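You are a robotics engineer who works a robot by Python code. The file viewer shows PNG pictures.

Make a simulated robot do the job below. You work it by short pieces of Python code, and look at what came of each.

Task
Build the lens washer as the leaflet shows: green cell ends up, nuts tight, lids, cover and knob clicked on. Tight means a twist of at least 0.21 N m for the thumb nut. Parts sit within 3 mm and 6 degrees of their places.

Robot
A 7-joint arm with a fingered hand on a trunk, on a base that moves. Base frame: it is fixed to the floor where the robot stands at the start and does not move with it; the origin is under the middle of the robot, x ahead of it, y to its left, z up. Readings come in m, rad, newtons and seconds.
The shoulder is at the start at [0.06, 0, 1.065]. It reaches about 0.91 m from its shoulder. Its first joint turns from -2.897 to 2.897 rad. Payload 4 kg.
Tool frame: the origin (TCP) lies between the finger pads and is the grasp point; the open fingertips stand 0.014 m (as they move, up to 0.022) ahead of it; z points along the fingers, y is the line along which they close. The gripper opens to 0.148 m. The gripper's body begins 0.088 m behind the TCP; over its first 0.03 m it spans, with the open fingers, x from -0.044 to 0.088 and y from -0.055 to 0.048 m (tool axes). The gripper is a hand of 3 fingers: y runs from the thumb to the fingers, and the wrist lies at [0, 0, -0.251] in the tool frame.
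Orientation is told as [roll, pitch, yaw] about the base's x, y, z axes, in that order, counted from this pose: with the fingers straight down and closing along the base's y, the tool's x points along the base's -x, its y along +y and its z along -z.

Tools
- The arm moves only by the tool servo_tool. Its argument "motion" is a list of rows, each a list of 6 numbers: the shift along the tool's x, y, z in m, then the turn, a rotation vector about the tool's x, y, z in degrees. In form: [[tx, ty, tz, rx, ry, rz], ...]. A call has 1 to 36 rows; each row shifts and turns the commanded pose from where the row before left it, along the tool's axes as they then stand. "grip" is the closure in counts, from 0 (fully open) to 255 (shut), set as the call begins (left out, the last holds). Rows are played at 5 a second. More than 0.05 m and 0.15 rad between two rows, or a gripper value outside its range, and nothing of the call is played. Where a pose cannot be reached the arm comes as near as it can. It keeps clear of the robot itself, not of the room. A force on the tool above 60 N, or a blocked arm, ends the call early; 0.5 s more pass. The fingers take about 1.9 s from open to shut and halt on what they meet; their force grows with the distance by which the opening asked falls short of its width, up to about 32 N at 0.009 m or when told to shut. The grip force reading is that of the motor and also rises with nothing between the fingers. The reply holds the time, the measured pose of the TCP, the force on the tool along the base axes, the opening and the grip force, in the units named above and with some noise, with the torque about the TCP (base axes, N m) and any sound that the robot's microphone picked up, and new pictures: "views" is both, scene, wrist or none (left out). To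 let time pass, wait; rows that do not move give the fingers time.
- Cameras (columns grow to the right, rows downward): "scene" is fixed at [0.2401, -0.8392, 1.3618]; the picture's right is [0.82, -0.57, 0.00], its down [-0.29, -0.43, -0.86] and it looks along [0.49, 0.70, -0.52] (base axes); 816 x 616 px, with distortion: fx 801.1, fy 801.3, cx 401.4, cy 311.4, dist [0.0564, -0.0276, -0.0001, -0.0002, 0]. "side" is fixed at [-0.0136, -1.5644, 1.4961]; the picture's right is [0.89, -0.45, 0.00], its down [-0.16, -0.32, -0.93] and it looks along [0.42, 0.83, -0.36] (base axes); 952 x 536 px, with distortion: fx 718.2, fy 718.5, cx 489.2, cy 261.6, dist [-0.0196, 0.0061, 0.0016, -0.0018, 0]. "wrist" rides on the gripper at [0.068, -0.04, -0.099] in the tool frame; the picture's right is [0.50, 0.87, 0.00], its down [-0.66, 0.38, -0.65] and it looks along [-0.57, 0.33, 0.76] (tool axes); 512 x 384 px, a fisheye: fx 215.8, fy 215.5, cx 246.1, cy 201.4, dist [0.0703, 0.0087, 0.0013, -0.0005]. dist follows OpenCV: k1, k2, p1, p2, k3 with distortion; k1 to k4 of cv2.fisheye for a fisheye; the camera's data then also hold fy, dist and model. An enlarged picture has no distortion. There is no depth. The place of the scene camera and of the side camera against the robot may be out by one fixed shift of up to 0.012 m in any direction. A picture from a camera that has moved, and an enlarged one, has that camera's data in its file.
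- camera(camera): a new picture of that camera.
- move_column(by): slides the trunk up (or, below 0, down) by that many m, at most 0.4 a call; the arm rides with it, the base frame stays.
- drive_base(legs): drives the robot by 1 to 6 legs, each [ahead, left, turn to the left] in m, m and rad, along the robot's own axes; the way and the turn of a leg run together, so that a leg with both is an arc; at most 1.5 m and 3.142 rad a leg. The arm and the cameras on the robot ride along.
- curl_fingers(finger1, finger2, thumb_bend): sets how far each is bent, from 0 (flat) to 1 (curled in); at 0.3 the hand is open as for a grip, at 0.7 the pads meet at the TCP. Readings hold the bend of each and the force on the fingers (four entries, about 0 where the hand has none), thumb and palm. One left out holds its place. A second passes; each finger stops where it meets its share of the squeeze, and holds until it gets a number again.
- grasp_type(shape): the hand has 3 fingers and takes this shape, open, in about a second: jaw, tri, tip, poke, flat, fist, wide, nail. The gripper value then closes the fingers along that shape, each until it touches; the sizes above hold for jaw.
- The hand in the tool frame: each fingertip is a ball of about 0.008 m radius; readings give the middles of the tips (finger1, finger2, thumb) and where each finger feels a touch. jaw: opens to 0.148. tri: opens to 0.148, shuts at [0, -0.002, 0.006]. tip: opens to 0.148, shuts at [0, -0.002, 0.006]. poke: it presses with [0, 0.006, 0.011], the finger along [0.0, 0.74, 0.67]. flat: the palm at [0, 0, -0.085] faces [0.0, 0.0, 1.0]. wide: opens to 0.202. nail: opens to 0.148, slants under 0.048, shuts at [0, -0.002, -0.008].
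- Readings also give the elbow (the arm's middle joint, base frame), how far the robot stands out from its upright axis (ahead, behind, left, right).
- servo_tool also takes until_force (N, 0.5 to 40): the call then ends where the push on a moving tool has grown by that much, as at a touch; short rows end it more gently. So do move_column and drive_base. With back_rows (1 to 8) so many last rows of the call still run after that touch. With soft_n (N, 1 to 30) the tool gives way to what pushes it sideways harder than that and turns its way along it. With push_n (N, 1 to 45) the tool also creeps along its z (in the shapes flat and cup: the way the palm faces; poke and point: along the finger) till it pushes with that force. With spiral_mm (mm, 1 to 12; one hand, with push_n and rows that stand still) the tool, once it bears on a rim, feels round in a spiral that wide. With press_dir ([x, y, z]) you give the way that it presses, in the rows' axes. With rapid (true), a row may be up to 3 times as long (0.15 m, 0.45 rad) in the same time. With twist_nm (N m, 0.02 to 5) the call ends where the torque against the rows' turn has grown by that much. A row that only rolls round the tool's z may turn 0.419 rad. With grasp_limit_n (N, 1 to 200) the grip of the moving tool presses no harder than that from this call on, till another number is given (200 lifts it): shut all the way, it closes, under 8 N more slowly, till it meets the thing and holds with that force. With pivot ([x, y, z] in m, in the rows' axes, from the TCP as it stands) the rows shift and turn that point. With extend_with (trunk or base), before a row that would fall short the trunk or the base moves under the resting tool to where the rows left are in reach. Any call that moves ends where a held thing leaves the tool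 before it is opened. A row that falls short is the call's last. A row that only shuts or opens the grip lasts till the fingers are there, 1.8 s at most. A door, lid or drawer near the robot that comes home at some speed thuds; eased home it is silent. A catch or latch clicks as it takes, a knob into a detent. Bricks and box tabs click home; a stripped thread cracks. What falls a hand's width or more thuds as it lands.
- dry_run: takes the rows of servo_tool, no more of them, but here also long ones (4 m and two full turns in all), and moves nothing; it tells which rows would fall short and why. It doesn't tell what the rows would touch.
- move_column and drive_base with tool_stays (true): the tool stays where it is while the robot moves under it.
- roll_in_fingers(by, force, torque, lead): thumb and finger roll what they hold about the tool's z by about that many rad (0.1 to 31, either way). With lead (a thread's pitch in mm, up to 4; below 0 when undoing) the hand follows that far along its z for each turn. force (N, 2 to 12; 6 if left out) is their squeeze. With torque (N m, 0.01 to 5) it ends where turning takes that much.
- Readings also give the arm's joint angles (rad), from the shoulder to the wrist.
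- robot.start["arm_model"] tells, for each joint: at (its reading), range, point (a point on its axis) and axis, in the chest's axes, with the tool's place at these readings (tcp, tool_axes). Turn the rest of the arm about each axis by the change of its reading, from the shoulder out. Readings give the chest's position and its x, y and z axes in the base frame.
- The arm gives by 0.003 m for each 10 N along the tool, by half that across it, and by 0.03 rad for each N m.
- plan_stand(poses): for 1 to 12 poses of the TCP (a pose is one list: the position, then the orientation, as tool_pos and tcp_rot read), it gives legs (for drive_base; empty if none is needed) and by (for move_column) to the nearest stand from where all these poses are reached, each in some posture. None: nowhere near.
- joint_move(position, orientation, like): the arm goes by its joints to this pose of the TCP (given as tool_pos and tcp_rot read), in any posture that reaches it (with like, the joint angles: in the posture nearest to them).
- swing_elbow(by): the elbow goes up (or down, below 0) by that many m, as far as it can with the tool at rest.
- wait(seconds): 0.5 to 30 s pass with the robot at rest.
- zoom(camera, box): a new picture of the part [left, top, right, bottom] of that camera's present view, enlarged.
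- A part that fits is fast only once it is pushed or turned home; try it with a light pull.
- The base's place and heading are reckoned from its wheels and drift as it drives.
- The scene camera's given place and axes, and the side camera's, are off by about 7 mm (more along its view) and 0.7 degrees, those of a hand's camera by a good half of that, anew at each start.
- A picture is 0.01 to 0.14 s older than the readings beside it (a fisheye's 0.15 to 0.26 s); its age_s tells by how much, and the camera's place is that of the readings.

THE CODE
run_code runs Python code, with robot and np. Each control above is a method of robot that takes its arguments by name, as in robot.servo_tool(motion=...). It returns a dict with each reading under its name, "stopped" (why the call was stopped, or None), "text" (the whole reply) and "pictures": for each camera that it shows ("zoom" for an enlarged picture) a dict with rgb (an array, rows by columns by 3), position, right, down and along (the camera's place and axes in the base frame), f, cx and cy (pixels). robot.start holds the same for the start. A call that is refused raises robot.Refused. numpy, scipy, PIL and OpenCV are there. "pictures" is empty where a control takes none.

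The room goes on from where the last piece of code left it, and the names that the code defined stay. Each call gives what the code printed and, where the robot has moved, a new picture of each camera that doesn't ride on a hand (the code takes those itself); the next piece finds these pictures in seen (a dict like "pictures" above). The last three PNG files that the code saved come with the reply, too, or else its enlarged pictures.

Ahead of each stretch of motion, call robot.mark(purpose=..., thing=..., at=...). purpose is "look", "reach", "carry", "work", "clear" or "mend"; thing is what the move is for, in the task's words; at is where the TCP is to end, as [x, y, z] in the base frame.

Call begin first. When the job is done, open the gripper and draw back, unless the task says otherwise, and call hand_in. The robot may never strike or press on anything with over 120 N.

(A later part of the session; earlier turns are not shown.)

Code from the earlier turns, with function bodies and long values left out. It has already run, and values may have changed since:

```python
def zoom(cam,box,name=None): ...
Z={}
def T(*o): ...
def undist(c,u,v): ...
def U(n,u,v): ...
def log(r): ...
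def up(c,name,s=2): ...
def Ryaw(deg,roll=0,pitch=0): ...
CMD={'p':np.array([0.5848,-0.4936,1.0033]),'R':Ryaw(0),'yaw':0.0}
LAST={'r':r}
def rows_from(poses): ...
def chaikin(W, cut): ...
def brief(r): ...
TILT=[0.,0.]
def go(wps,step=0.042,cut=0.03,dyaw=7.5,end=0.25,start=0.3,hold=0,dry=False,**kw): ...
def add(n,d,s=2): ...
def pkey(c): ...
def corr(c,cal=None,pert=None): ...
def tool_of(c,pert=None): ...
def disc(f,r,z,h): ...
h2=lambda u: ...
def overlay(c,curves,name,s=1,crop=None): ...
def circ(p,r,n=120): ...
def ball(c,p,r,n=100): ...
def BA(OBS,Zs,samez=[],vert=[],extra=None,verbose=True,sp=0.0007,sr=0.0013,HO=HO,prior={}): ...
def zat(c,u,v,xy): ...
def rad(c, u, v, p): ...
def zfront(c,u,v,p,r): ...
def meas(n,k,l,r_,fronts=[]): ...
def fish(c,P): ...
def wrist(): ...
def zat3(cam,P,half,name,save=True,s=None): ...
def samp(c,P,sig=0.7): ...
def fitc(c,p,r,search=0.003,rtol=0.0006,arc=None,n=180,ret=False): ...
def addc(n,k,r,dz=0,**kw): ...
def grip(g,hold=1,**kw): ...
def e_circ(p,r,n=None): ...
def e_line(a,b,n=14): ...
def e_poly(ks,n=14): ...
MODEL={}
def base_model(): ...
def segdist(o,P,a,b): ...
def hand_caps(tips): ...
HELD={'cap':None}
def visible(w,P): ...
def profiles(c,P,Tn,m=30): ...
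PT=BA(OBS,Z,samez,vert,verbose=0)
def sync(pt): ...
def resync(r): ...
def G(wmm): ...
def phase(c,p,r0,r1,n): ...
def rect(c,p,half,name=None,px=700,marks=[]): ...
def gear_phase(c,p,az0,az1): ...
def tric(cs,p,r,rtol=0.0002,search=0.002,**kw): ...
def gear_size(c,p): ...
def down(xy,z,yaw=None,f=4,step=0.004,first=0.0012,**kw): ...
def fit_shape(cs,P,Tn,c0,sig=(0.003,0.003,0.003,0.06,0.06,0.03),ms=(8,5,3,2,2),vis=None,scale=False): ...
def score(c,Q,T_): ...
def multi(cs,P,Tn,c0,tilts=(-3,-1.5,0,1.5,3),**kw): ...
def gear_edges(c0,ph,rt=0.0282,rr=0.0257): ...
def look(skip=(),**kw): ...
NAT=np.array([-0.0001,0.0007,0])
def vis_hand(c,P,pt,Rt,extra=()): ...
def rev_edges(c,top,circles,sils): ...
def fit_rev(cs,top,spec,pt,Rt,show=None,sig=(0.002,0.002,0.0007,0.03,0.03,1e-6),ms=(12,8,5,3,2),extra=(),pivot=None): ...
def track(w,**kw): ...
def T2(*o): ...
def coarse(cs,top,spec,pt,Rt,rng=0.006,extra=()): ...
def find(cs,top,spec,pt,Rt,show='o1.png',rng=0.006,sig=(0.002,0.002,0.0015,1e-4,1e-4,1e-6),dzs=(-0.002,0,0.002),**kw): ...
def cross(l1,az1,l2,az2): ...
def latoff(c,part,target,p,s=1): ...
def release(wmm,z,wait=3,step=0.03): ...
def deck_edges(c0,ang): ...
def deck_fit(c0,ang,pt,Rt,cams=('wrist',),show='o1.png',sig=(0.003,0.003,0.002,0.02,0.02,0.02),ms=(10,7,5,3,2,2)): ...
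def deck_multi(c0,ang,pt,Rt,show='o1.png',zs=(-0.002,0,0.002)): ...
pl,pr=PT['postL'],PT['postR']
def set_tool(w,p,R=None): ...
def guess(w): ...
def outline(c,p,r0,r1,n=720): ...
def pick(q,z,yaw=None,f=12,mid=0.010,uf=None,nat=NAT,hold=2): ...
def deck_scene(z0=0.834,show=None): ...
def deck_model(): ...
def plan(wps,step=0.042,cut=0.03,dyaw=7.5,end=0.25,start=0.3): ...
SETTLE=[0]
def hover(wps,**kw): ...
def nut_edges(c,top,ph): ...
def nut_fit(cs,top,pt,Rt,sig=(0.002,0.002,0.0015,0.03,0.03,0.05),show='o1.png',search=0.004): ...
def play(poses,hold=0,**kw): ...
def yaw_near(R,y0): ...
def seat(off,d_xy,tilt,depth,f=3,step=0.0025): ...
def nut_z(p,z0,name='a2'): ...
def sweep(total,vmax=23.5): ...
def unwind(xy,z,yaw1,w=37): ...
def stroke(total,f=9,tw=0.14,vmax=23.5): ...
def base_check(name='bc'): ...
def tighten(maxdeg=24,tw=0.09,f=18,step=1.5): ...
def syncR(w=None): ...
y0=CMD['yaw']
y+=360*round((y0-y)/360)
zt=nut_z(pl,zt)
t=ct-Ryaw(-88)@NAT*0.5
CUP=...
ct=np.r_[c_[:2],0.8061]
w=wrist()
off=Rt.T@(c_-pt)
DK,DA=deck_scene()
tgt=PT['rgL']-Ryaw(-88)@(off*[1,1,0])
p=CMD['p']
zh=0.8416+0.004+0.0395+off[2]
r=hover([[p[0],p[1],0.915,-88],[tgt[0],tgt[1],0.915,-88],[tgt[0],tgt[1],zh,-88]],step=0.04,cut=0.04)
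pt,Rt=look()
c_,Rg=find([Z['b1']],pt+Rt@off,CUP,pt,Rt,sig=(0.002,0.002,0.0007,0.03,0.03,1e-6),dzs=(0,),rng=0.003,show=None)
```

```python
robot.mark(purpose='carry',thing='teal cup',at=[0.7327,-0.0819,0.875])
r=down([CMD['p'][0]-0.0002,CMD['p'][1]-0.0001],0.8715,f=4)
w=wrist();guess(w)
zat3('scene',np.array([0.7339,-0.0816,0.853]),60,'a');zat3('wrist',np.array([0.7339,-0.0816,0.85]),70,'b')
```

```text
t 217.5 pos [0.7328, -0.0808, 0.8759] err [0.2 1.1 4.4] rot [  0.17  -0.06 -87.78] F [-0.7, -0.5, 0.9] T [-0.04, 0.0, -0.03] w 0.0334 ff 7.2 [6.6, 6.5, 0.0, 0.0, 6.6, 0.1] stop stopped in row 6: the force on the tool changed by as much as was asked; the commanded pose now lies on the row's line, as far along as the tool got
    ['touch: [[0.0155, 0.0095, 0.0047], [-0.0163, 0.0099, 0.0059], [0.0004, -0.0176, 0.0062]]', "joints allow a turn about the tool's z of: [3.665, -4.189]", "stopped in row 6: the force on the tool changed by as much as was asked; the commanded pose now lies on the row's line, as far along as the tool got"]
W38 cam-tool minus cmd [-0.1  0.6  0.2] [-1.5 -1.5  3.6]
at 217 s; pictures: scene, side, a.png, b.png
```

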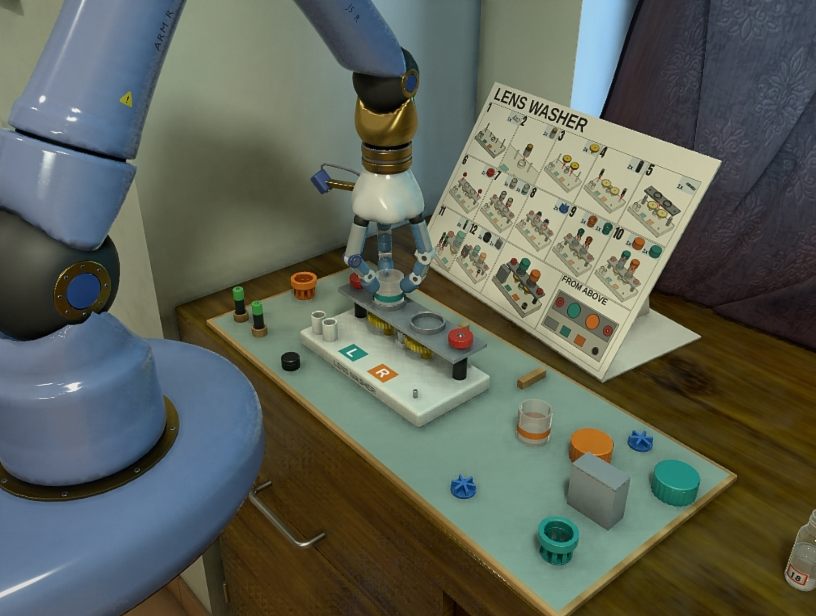

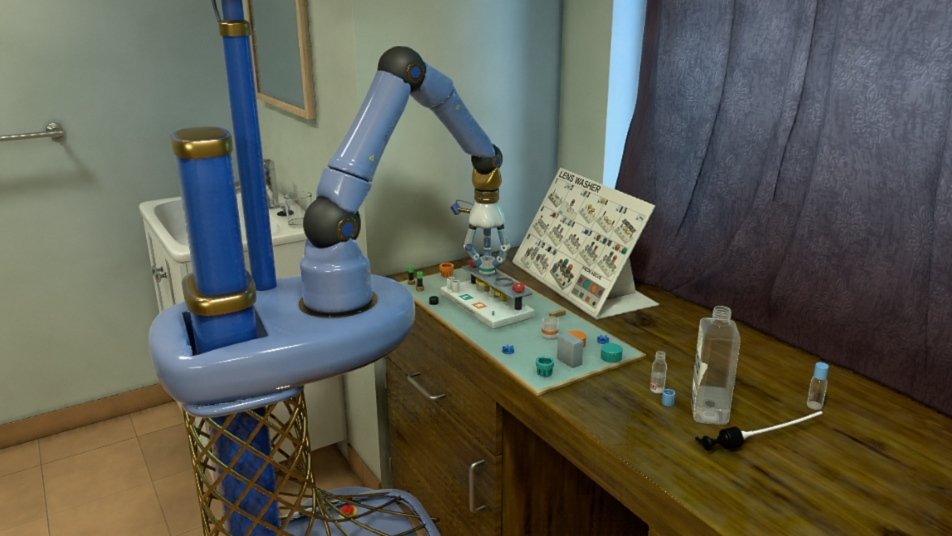

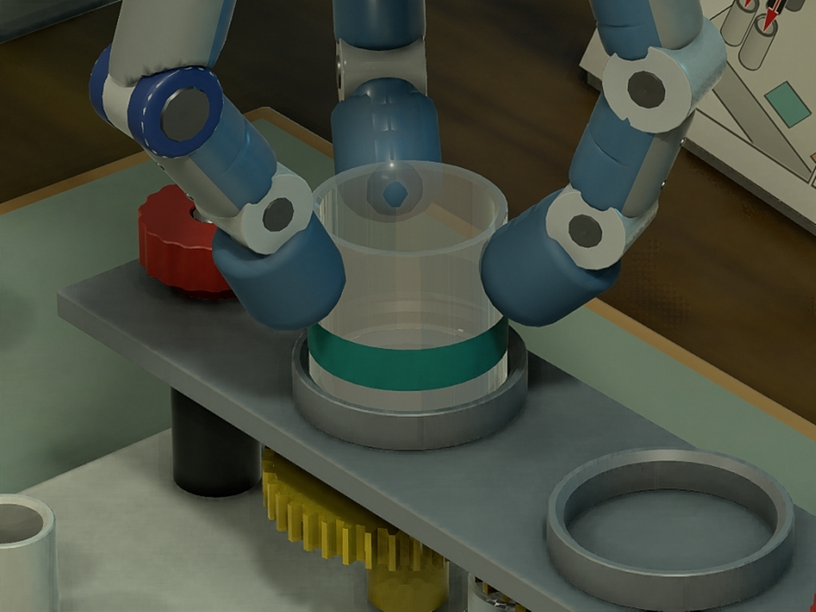

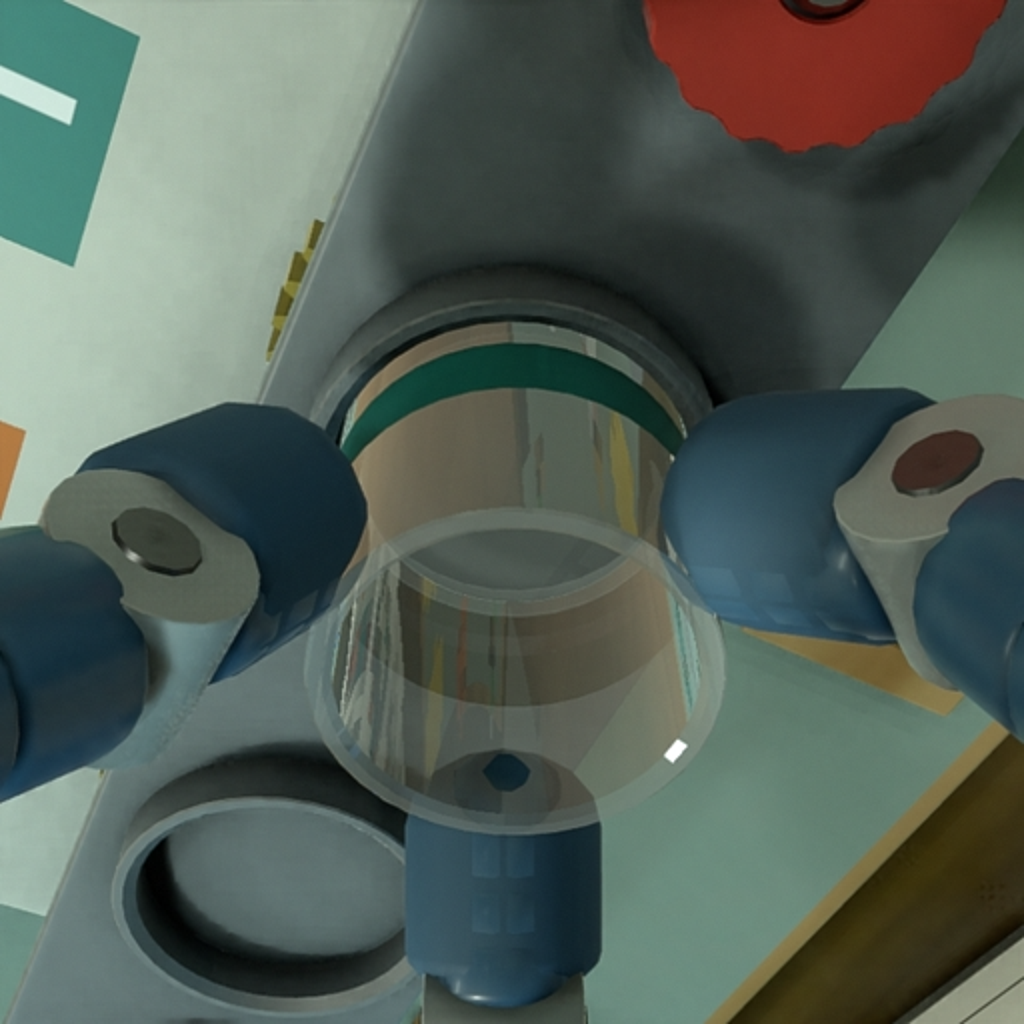

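```python
pt,Rt=tool_of(w)
print(pt)
c_,Rg=find([Z['b'],Z['a']],[0.7339,-0.0816,0.8736],([(0,0.019,'all'),(0,0.0168,'all'),(-0.0203,0.0191,'near'),(-0.029,0.0191,'near')],[(-0.001,-0.03,0.019)]),pt,Rt)
c_,Rg=find([Z['a']],[0.7339,-0.0816,0.8736],([(0,0.019,'all'),(0,0.0168,'all'),(-0.0203,0.0191,'near'),(-0.029,0.0191,'near')],[(-0.001,-0.03,0.019)]),pt,Rt,sig=(0.0005,0.0005,0.002,1e-4,1e-4,1e-6))
print(list(MODEL.keys()))
```

```text
[ 0.7327 -0.081   0.8774]
     dz -0.002 [ 2.12  3.47 -1.88] score 0.793
     dz 0 [0.03 0.24 0.37] score 1.050
     dz 0.002 [-1.56 -2.16  2.05] score 0.717
   shape: shift [ 0.01  0.01 -0.  ] rot deg [0. 0. 0.] scale -0.0000 inl 0.77
   found [ 0.7339 -0.0814  0.874 ] vs start [0.04 0.25 0.36] vs tool [ 1.27 -0.31 -3.47]
     dz -0.002 [ 2.15  3.53 -1.92] score 0.560
     dz 0 [ 0.41  0.92 -0.12] score 0.538
     dz 0.002 [-1.57 -2.08  2.  ] score 0.484
   shape: shift [-0.04 -0.06  0.04] rot deg [-0.  0. -0.] scale 0.0000 inl 0.80
   found [ 0.736  -0.0781  0.8717] vs start [ 2.1   3.47 -1.87] vs tool [ 3.33  2.91 -5.71]
['R', 'L', 'well1', 'well2', 'pin', 'rgL', 'endL', 'efL', 'ebL', 'rgR', 'endR', 'efR', 'ebR']
at 217 s; pictures: o1.png
```

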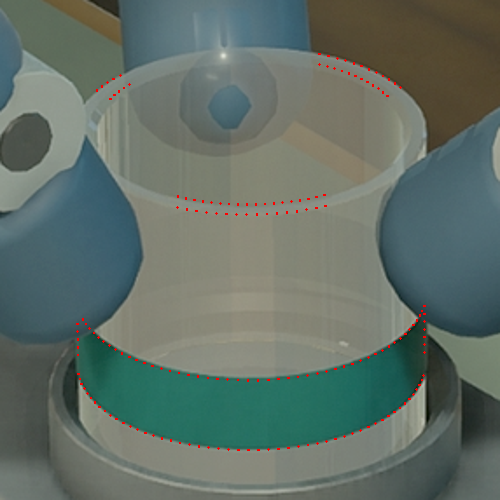

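```python
def leave(wmm,wps,wait=1,settle=1,step=0.042,cut=0.03,dyaw=7.5,end=0.25,start=0.3,dry=False,**kw):
    SETTLE[0]=settle
    try: Q=plan(wps,step,cut,dyaw,end,start)
    finally: SETTLE[0]=0
    poses=[(q[:3],Ryaw(q[3],*TILT)) for q in Q];rows=[[0.]*6]*wait+rows_from(poses)
    if dry: print(len(rows),np.round(Q,4));return
    r=robot.servo_tool(motion=rows,grip=G(wmm),**kw);CMD.update(p=Q[-1][:3].copy(),R=poses[-1][1],yaw=float(Q[-1][3]));r['cmd']=CMD['p'].copy();log(r);LAST['r']=r;brief(r);HELD['cap']=None;return r
PT['cupL']=np.array([0.7339,-0.0814,0.8738])
sync([0.7327,-0.0813,0.8768])
p=CMD['p']
robot.mark(purpose='clear',thing='teal cup',at=[p[0],p[1],0.915])
release(48,0.912,wait=1)
q=PT['cupO']
robot.mark(purpose='reach',thing='orange cup',at=[q[0],q[1],0.809])
hover([[p[0],p[1]-0.01,0.922,-88],[q[0],q[1],0.922,-88],[q[0],q[1],0.838,-88]])
w=wrist();guess(w);pt,Rt=tool_of(w)
zat3('wrist',q-[0,0,0.015],60,'b');zat3('scene',q-[0,0,0.015],60,'a',save=False)
c_,Rg=find([Z['b'],Z['a']],q,CUP,pt,Rt)
```

```text
t 219.6 pos [0.7333, -0.0837, 0.9123] err [ 0.6 -2.4  0.3] rot [  0.17  -0.06 -87.78] F [0.9, 0.3, 0.0] T [-0.01, 0.05, 0.0] w 0.0471 ff 0.1 [0.0, 0.1, 0.0, 0.1, 0.0, 0.0] stop None
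    ["joints allow a turn about the tool's z of: [3.665, -4.189]"]
t 222.7 pos [0.7677, -0.3302, 0.8365] err [ 1.3  0.1 -1.5] rot [  0.17  -0.06 -87.78] F [-0.5, -0.1, 0.3] T [0.02, -0.01, 0.02] w 0.0471 ff 0.1 [0.1, 0.0, 0.0, 0.0, 0.0, 0.0] stop None
    ["joints allow a turn about the tool's z of: [4.189, -3.491]"]
W39 cam-tool minus cmd [ 1.1 -0.3 -1.7] [-0.8 -0.2  3.7]
     dz -0.002 [ 0.4   0.49 -0.66] score 0.955
     dz 0 [ 0.4   0.49 -0.64] score 0.954
     dz 0.002 [-1.92 -1.74  2.02] score 0.619
   shape: shift [0.   0.   0.01] rot deg [-0. -0. -0.] scale -0.0000 inl 0.78
   found [ 0.7668 -0.3298  0.8054] vs start [ 0.4   0.49 -0.65] vs tool [ -0.78   0.56 -32.16]
at 223 s; pictures: scene, side, b.png, o1.png
```

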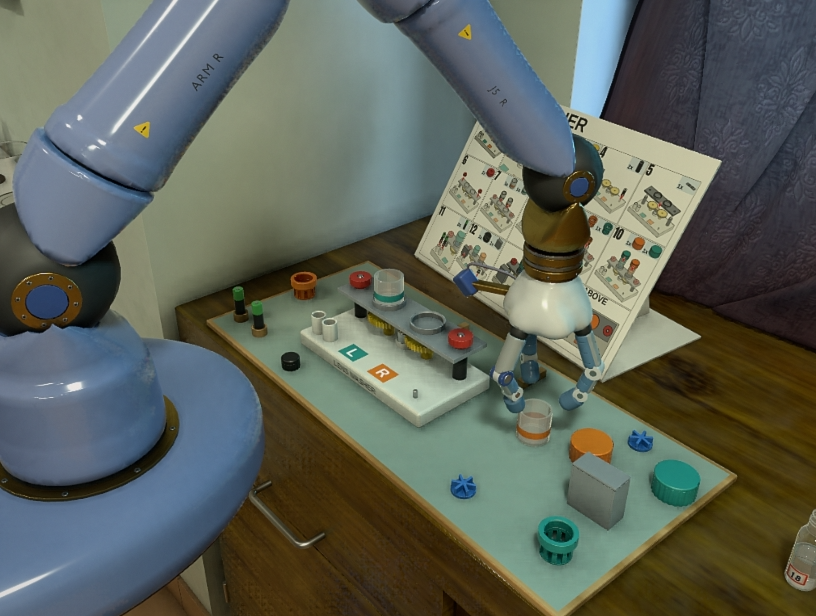

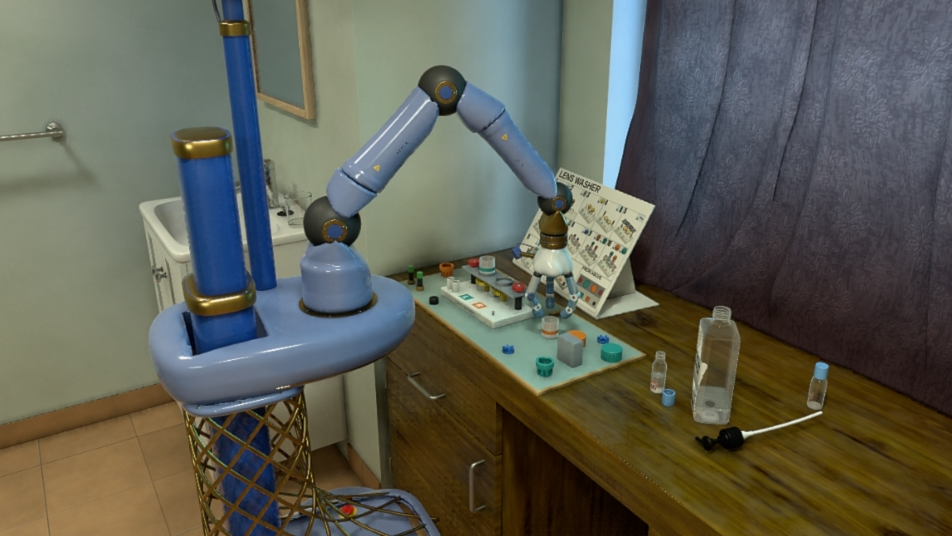

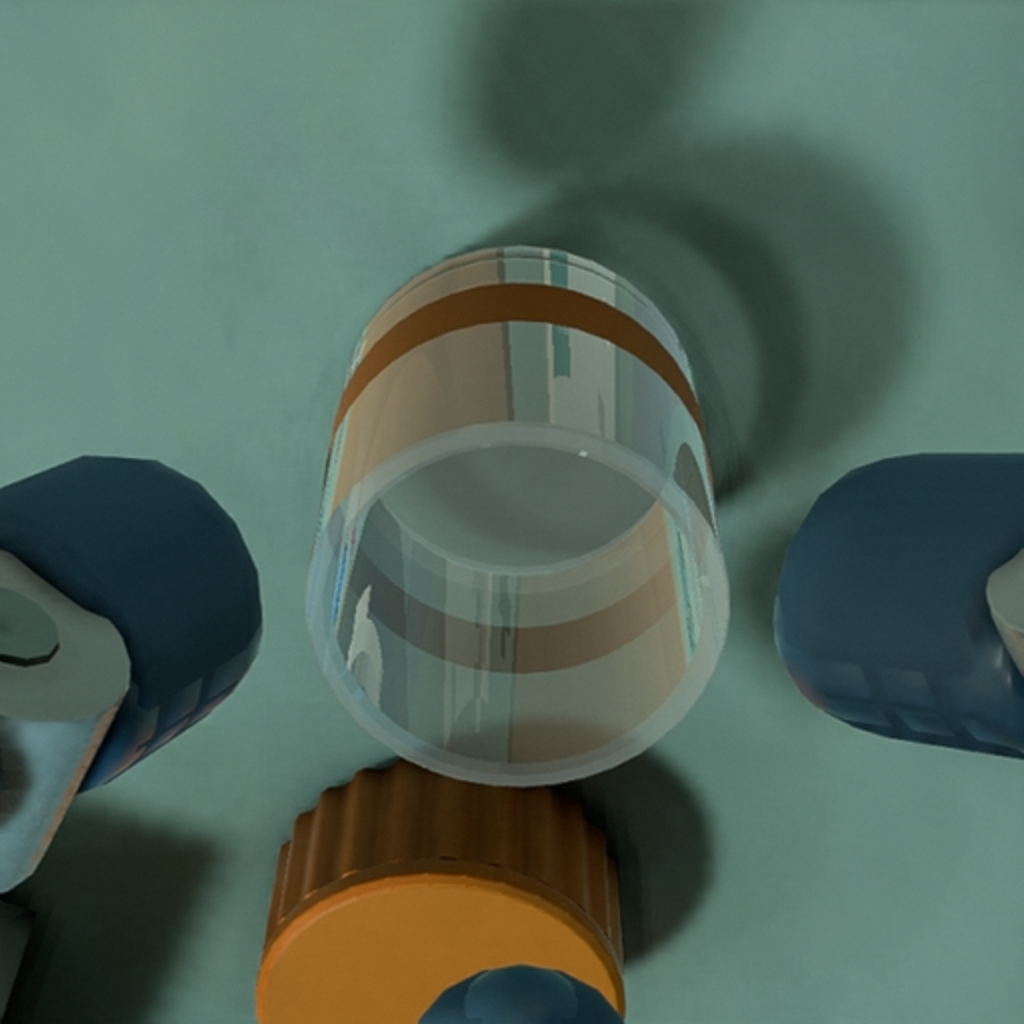

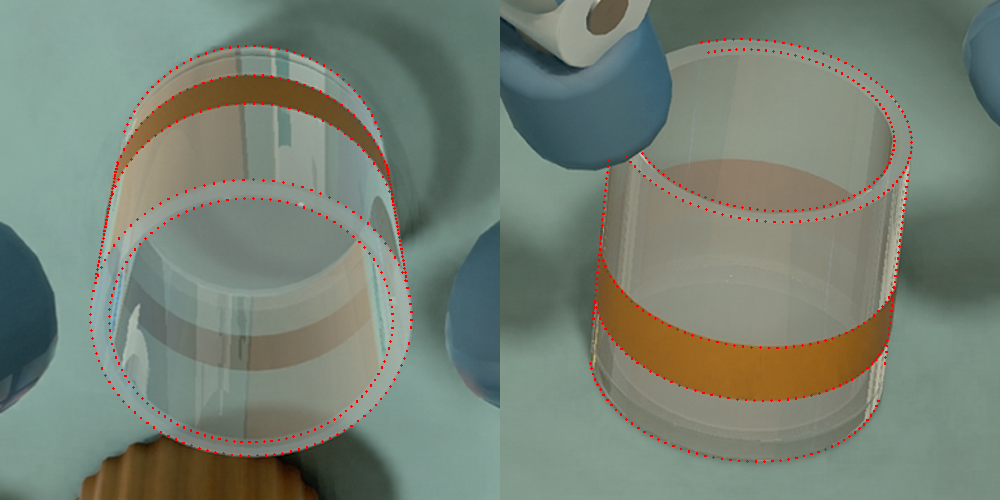

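```python
q=c_.copy();sync(q-(c_-pt))
r=pick(q,q[2]+0.0033,f=9)
w=wrist();guess(w);pt,Rt=tool_of(w)
zat3('wrist',q-[0,0,0.015],70,'b',save=False)
c_,Rg=find([Z['b']],q,CUP,pt,Rt,dzs=(0,),sig=(0.002,0.002,0.0005,1e-4,1e-4,1e-6))
print(pt,CMD['p'])
```

```text
t 224.0 pos [0.767, -0.3294, 0.8068] err [ 0.9  0.4 -1.9] rot [  0.06  -0.06 -87.78] F [-0.7, 0.0, -1.0] T [0.02, 0.0, 0.01] w 0.0471 ff 0.1 [0.0, 0.1, 0.0, 0.1, 0.0, 0.1] stop None
    ["joints allow a turn about the tool's z of: [4.189, -3.491]"]
t 225.2 pos [0.7671, -0.3295, 0.807] err [ 1.   0.3 -1.7] rot [  0.17  -0.06 -87.78] F [-0.1, 0.0, 0.5] T [0.01, -0.02, -0.03] w 0.0337 ff 6.0 [5.1, 5.7, 0.1, 0.0, 5.1, 0.0] stop None
    ['mean force: [-0.02, -0.23, -0.03]', 'touch: [[0.0172, 0.01, 0.0059], [-0.0167, 0.0081, 0.006], [0.0015, -0.0182, 0.0063]]', "joints allow a turn about the tool's z of: [4.189, -3.491]"]
   tips r [24.6 23.2 24.9] z [6.2 6.1 5.9] centre [ 0.8  -0.67] dia 32.5
W40 cam-tool minus cmd [-1.1 -0.1 -0.4] [ 1.  -1.5  4.6]
     dz 0 [-0.52  0.4  -0.16] score 0.515
   shape: shift [ 0.04 -0.06 -0.15] rot deg [-0. -0. -0.] scale -0.0000 inl 0.82
   found [ 0.7663 -0.3295  0.8051] vs start [-0.48  0.34 -0.31] vs tool [ 0.25  0.2  -3.74]
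[ 0.7661 -0.3297  0.8088] [ 0.7661 -0.3298  0.8087]
at 225 s; pictures: scene, side, o1.png
```

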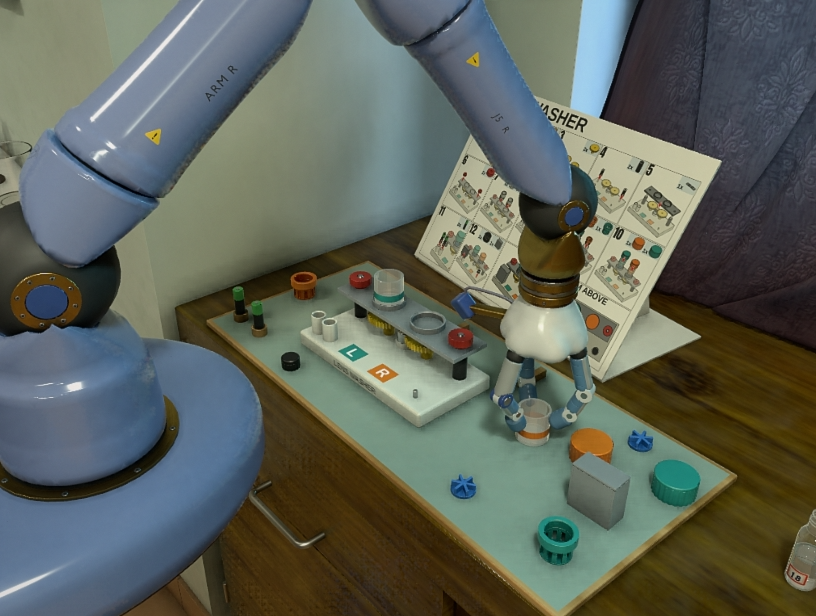

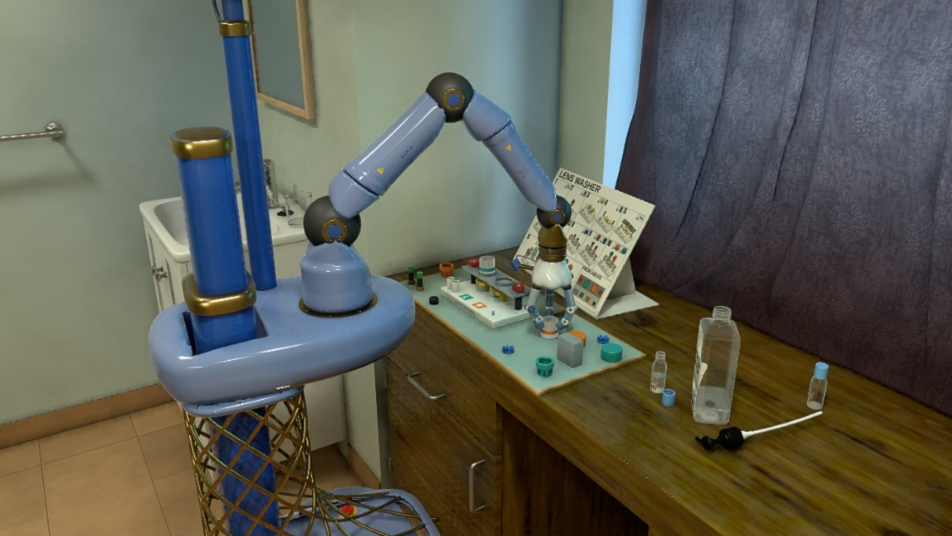

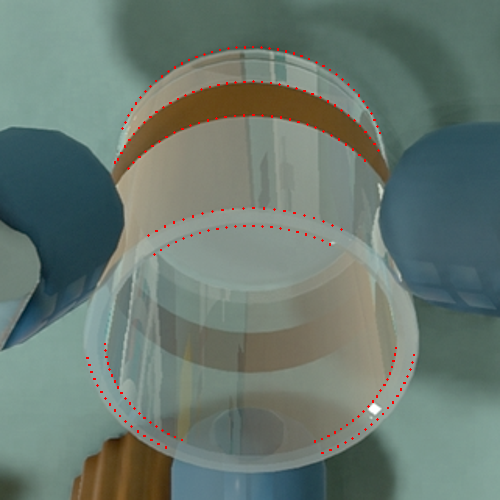

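```python
off=c_-pt;HELD['cap']=(np.array([0,0,0.01]),np.array([0,0,0.035]),0.022)
t=PT['rgR']-off;p=CMD['p'].copy()
robot.mark(purpose='carry',thing='orange cup',at=[t[0],t[1],0.877])
hover([[p[0],p[1],0.918,-88],[t[0],t[1],0.918,-88],[t[0],t[1],0.8895,-88]])
w=wrist();track(w,keys=[k for k in MODEL if k not in ('rgL',)]);pt,Rt=tool_of(w)
print(pt,CMD['p'])
zat3('wrist',pt+[0,0,-0.03],70,'b');zat3('scene',PT['rgR']+[0,0,0.012],45,'a')
c_,Rg=find([Z['b'],Z['a']],pt+off,CUP,pt,Rt,dzs=(0,),sig=(0.002,0.002,0.0005,0.02,0.02,1e-6))
bot=c_+Rg@[0,0,-0.0395];print('bottom vs ring',(bot-PT['rgR'])*1000)
```

```text
t 228.3 pos [0.7426, -0.1549, 0.8885] err [ 0.5  0.6 -1. ] rot [  0.17  -0.06 -87.78] F [0.3, -0.3, -0.1] T [0.01, 0.01, -0.02] w 0.0355 ff 6.3 [5.0, 5.5, 0.0, 0.0, 4.8, 0.0] stop None
    ['touch: [[0.0173, 0.0095, 0.0056], [-0.0164, 0.0084, 0.0066], [0.0009, -0.0187, 0.0054]]', "joints allow a turn about the tool's z of: [3.84, -4.014]"]
W41 cam-tool minus cmd [-1.7  0.6 -1.3] [1.2 0.  4. ]
track ['R 47/56', 'L 56/56', 'pin 8/16', 'ebL 0/16', 'rgR 6/25', 'endR 1/12'] 
   tool [ 0.7413 -0.1564  0.8889] minus cmd [-0.84 -0.91 -0.57] rot [0.4 1.2 0.6] pert [ 0.7 -1.4  0.5 -1.6 -1.6  0. ]
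[ 0.7413 -0.1564  0.8889] [ 0.7421 -0.1555  0.8895]
     dz 0 [ 1.24  4.69 -0.07] score 0.840
   shape: shift [ 0.01  0.02 -0.01] rot deg [-0.01 -0.16  0.  ] scale 0.0000 inl 0.62
   found [ 0.7428 -0.1515  0.8851] vs start [ 1.25  4.71 -0.08] vs tool [ 1.5   4.9  -3.82]
bottom vs ring [0.5203 3.7901 4.2005]
at 228 s; pictures: scene, side, b.png, a.png, o1.png
```

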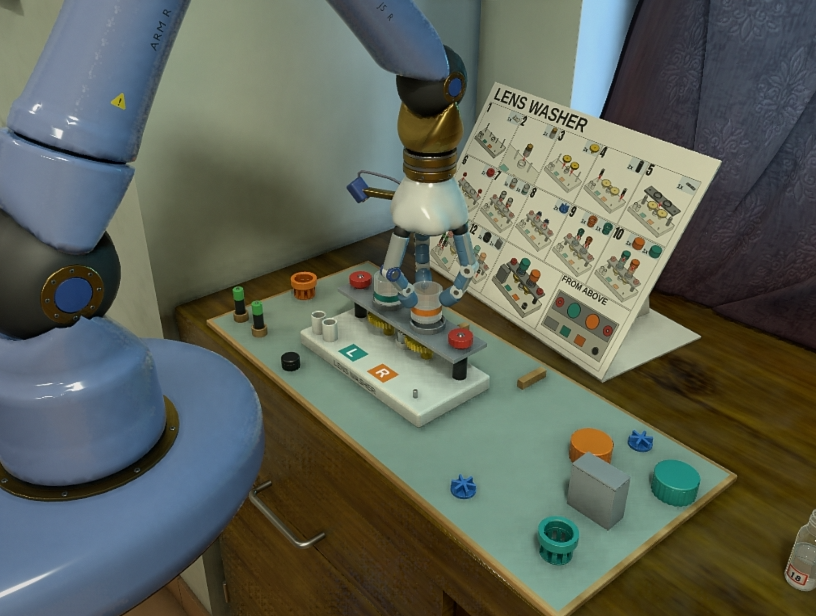

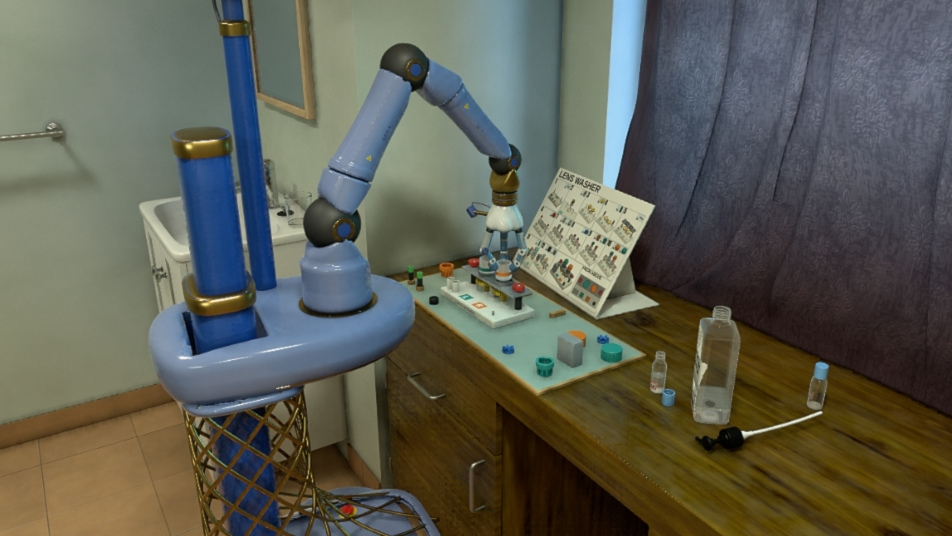

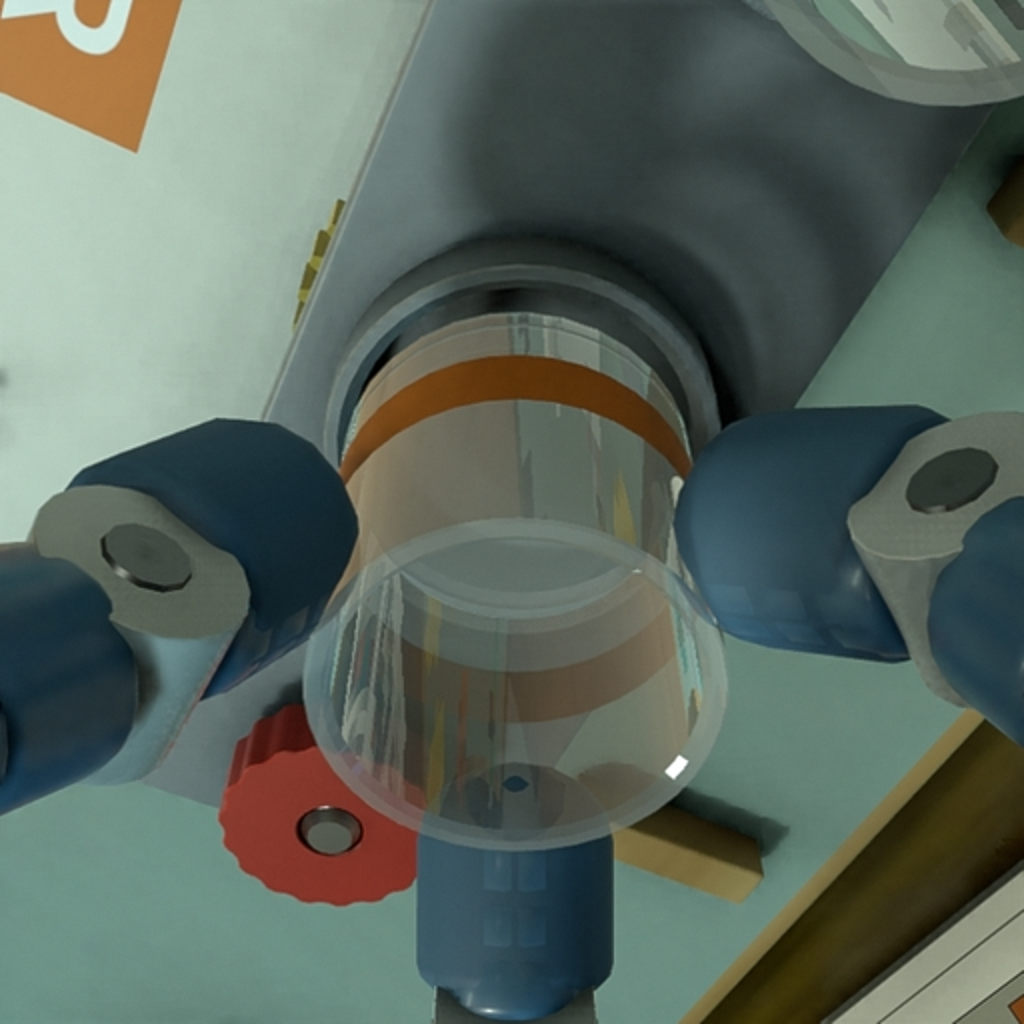

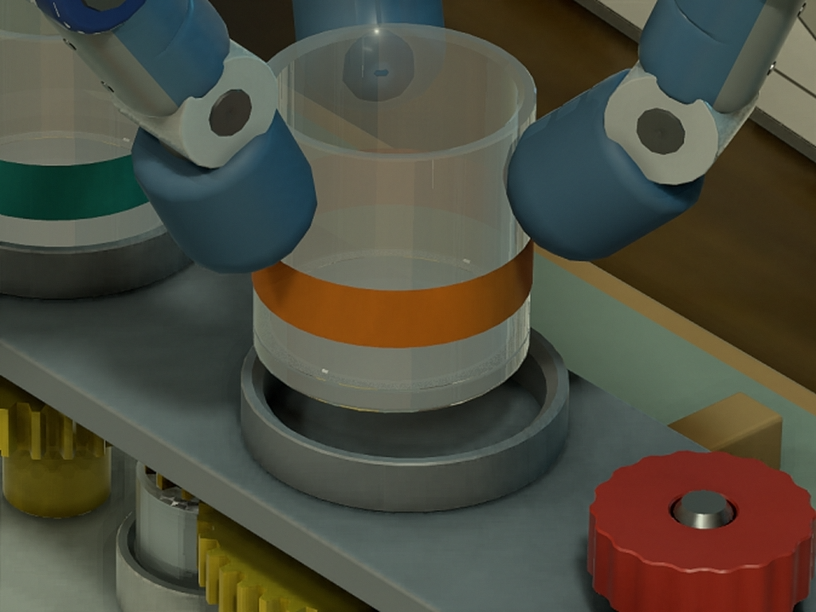

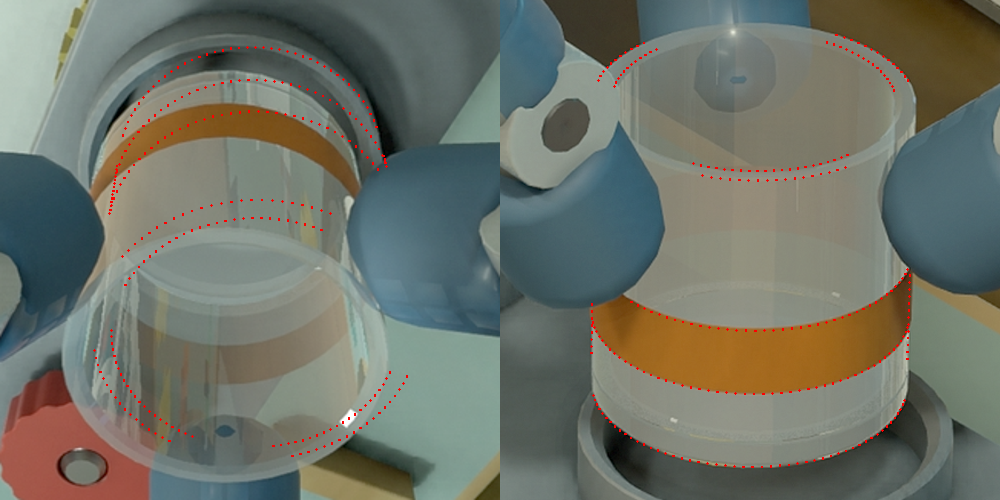

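```python
c1,R1=find([Z['b']],pt+off,CUP,pt,Rt,dzs=(0,),sig=(0.002,0.002,0.0005,1e-4,1e-4,1e-6),show='o2.png')
RING=([(0,0.0226,'near'),(0,0.0205,'near'),(-0.0075,0.0226,'near')],[])
print(MODEL['rgR'][0][:2], np.linalg.norm(MODEL['rgR'][0][:,:2]-PT['rgR'][:2],axis=1).round(4))
for arc in [None]:
    print(fitc(Z['b'],PT['rgR'],0.0226,0.003,0.0003))
c2,R2=find([Z['b'],Z['a']],c1+[0,0,0.002],CUP,pt,Rt,dzs=(0,0.001),sig=(0.002,0.002,0.002,0.02,0.02,1e-6))
print(latoff(Z['a'],[(255,340),(529,340)],[(241,400),(569,400)],PT['rgR']))
```

```text
dz 0 [-0.3   0.45  0.79] score 0.528
   shape: shift [-0.26  0.44  1.09] rot deg [-0. -0. -0.] scale 0.0000 inl 0.76
   found [ 0.741  -0.1553  0.8871] vs start [-0.55  0.88  1.88] vs tool [-0.31  1.08 -1.86]
[[ 0.765  -0.1553  0.8414]
 [ 0.7649 -0.1533  0.8414]] [0.0226 0.0226 0.0226 0.0226 0.0226 0.0226 0.0226 0.0226 0.0226 0.0226 0.0226 0.0226 0.0226 0.0226 0.0226 0.0226 0.0226 0.0226 0.0226 0.0226 0.0226
 0.0226 0.0226 0.0226 0.0226 0.0226 0.0226 0.0226 0.0226 0.0226 0.0226 0.0226 0.0226 0.0226 0.0226 0.0226 0.0226 0.0226 0.0226 0.0226 0.0226 0.0226
 0.0226 0.0226 0.0226 0.0226 0.0226 0.0226 0.0226 0.0226 0.0226 0.0226 0.0226 0.0226 0.0226 0.0226 0.0226 0.0226 0.0226 0.0226 0.0226 0.0226 0.0226
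 0.0226 0.0226 0.0226 0.0226 0.0226 0.0226 0.0226]
(array([ 0.7423, -0.1561,  0.8414]), np.float64(0.022600467721796122), np.float64(0.6111111111111112))
     dz 0 [-1.57 -0.66 -0.5 ] score 0.800
     dz 0.001 [-2.85 -2.42  0.85] score 0.679
   shape: shift [ 0.    0.03 -0.01] rot deg [-0.77  0.15  0.  ] scale -0.0000 inl 0.60
   found [ 0.7394 -0.156   0.8886] vs start [-1.57 -0.63 -0.51] vs tool [-1.87  0.45 -0.38]
(np.float64(-0.0019556101636245167), np.float64(-36.42054094587933))
at 228 s; pictures: o2.png, o1.png
```

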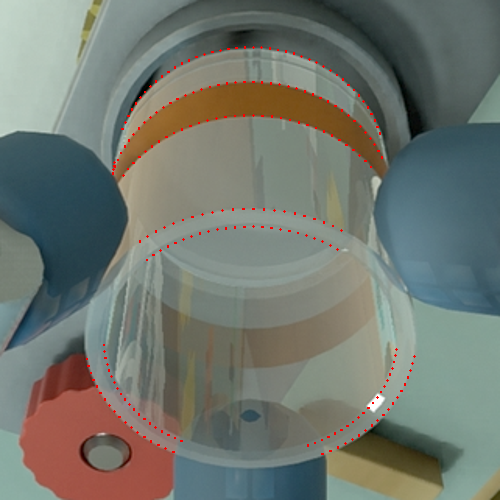

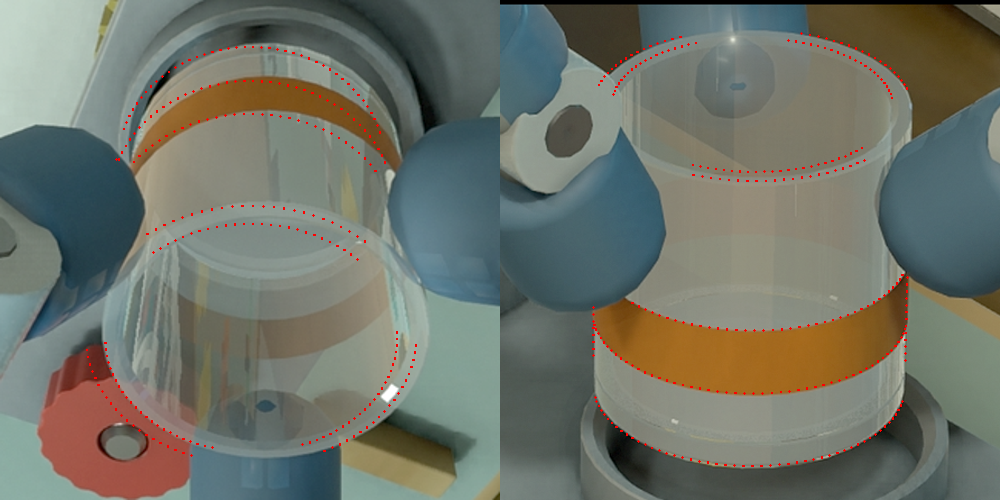

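```python
r=down([CMD['p'][0]+0.0011,CMD['p'][1]-0.0008],0.872,f=4)
w=wrist();guess(w);pt,Rt=tool_of(w);print(pt)
zat3('scene',PT['rgR']+[0,0,0.012],45,'a');zat3('wrist',pt+[0,0,-0.03],70,'b',save=False)
CUPH=([(0,0.019,'all'),(0,0.0168,'all'),(-0.0203,0.0191,'near'),(-0.029,0.0191,'near')],[(-0.001,-0.03,0.019)])
c_,Rg=find([Z['b'],Z['a']],[0.7424,-0.1553,0.874],CUPH,pt,Rt)
```

```text
t 230.1 pos [0.7425, -0.1566, 0.8747] err [-0.7 -0.3  2.7] rot [  0.17  -0.17 -87.78] F [0.6, -0.6, 1.6] T [-0.03, -0.03, 0.01] w 0.0363 ff 7.3 [6.3, 6.4, 0.0, 0.0, 6.0, 0.1] stop stopped in row 6: the force on the tool changed by as much as was asked; the commanded pose now lies on the row's line, as far along as the tool got
    ['touch: [[0.0174, 0.0098, 0.0051], [-0.0164, 0.0071, 0.0063], [0.0007, -0.019, 0.0044]]', "joints allow a turn about the tool's z of: [3.84, -4.014]", "stopped in row 6: the force on the tool changed by as much as was asked; the commanded pose now lies on the row's line, as far along as the tool got"]
W42 cam-tool minus cmd [-1.8  0.6  0. ] [-0.7  0.2  4.9]
[ 0.742  -0.1562  0.8762]
     dz -0.002 [ 1.62  2.95 -2.14] score 0.745
     dz 0 [-0.51 -0.15  0.26] score 0.964
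     dz 0.002 [-2.24 -2.26  1.94] score 0.644
   shape: shift [ 0.01  0.   -0.  ] rot deg [-0.  0.  0.] scale -0.0000 inl 0.66
   found [ 0.7419 -0.1554  0.8743] vs start [-0.49 -0.15  0.26] vs tool [-0.08  0.72 -1.91]
at 230 s; pictures: scene, side, a.png, o1.png
```

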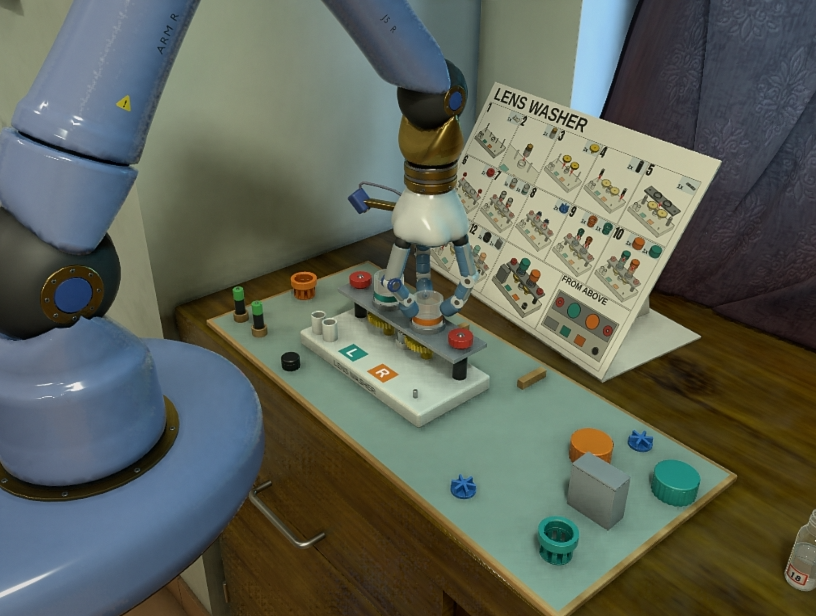

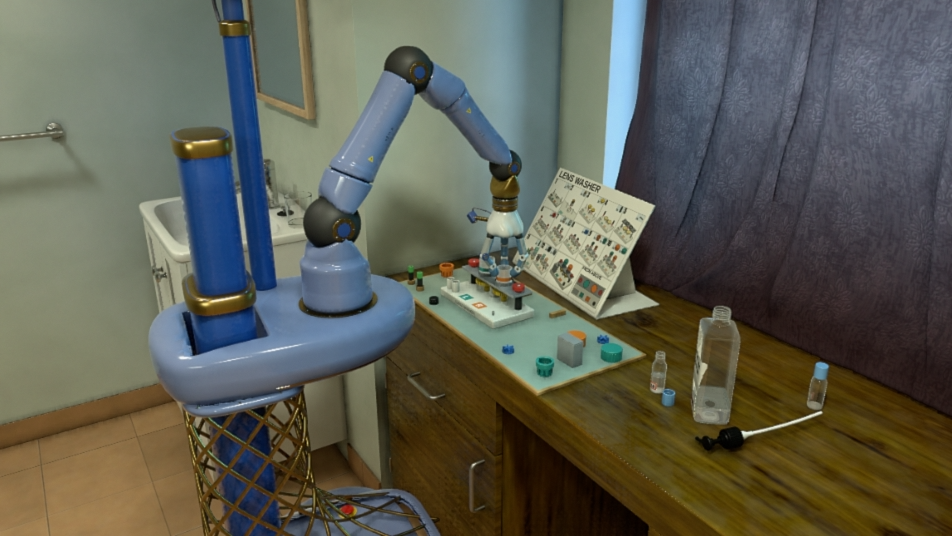

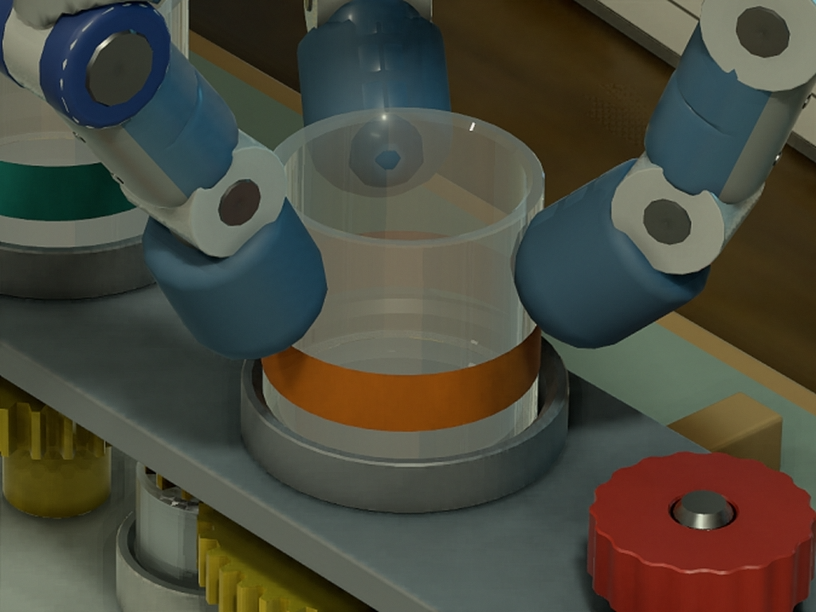

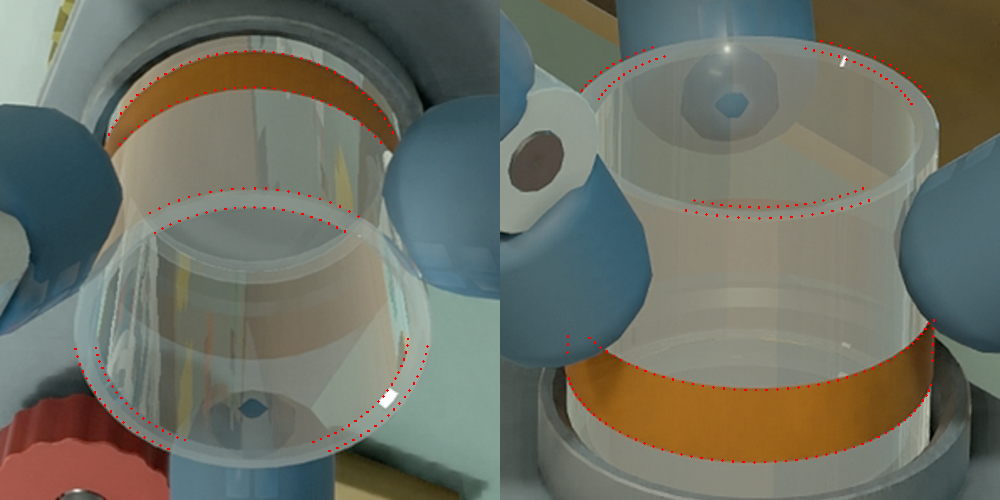

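```python
PT['cupR']=np.array([0.7420,-0.1554,0.8740])
zat3('scene',PT['imp1']-[0,0,0.004],24,'i1');zat3('scene',PT['imp2']-[0,0,0.004],24,'i2')
z=zoom('scene',[470,170,570,245]);up(z,'lf.png',1)
```

```text
at 230 s; pictures: i1.png, i2.png, lf.png
```

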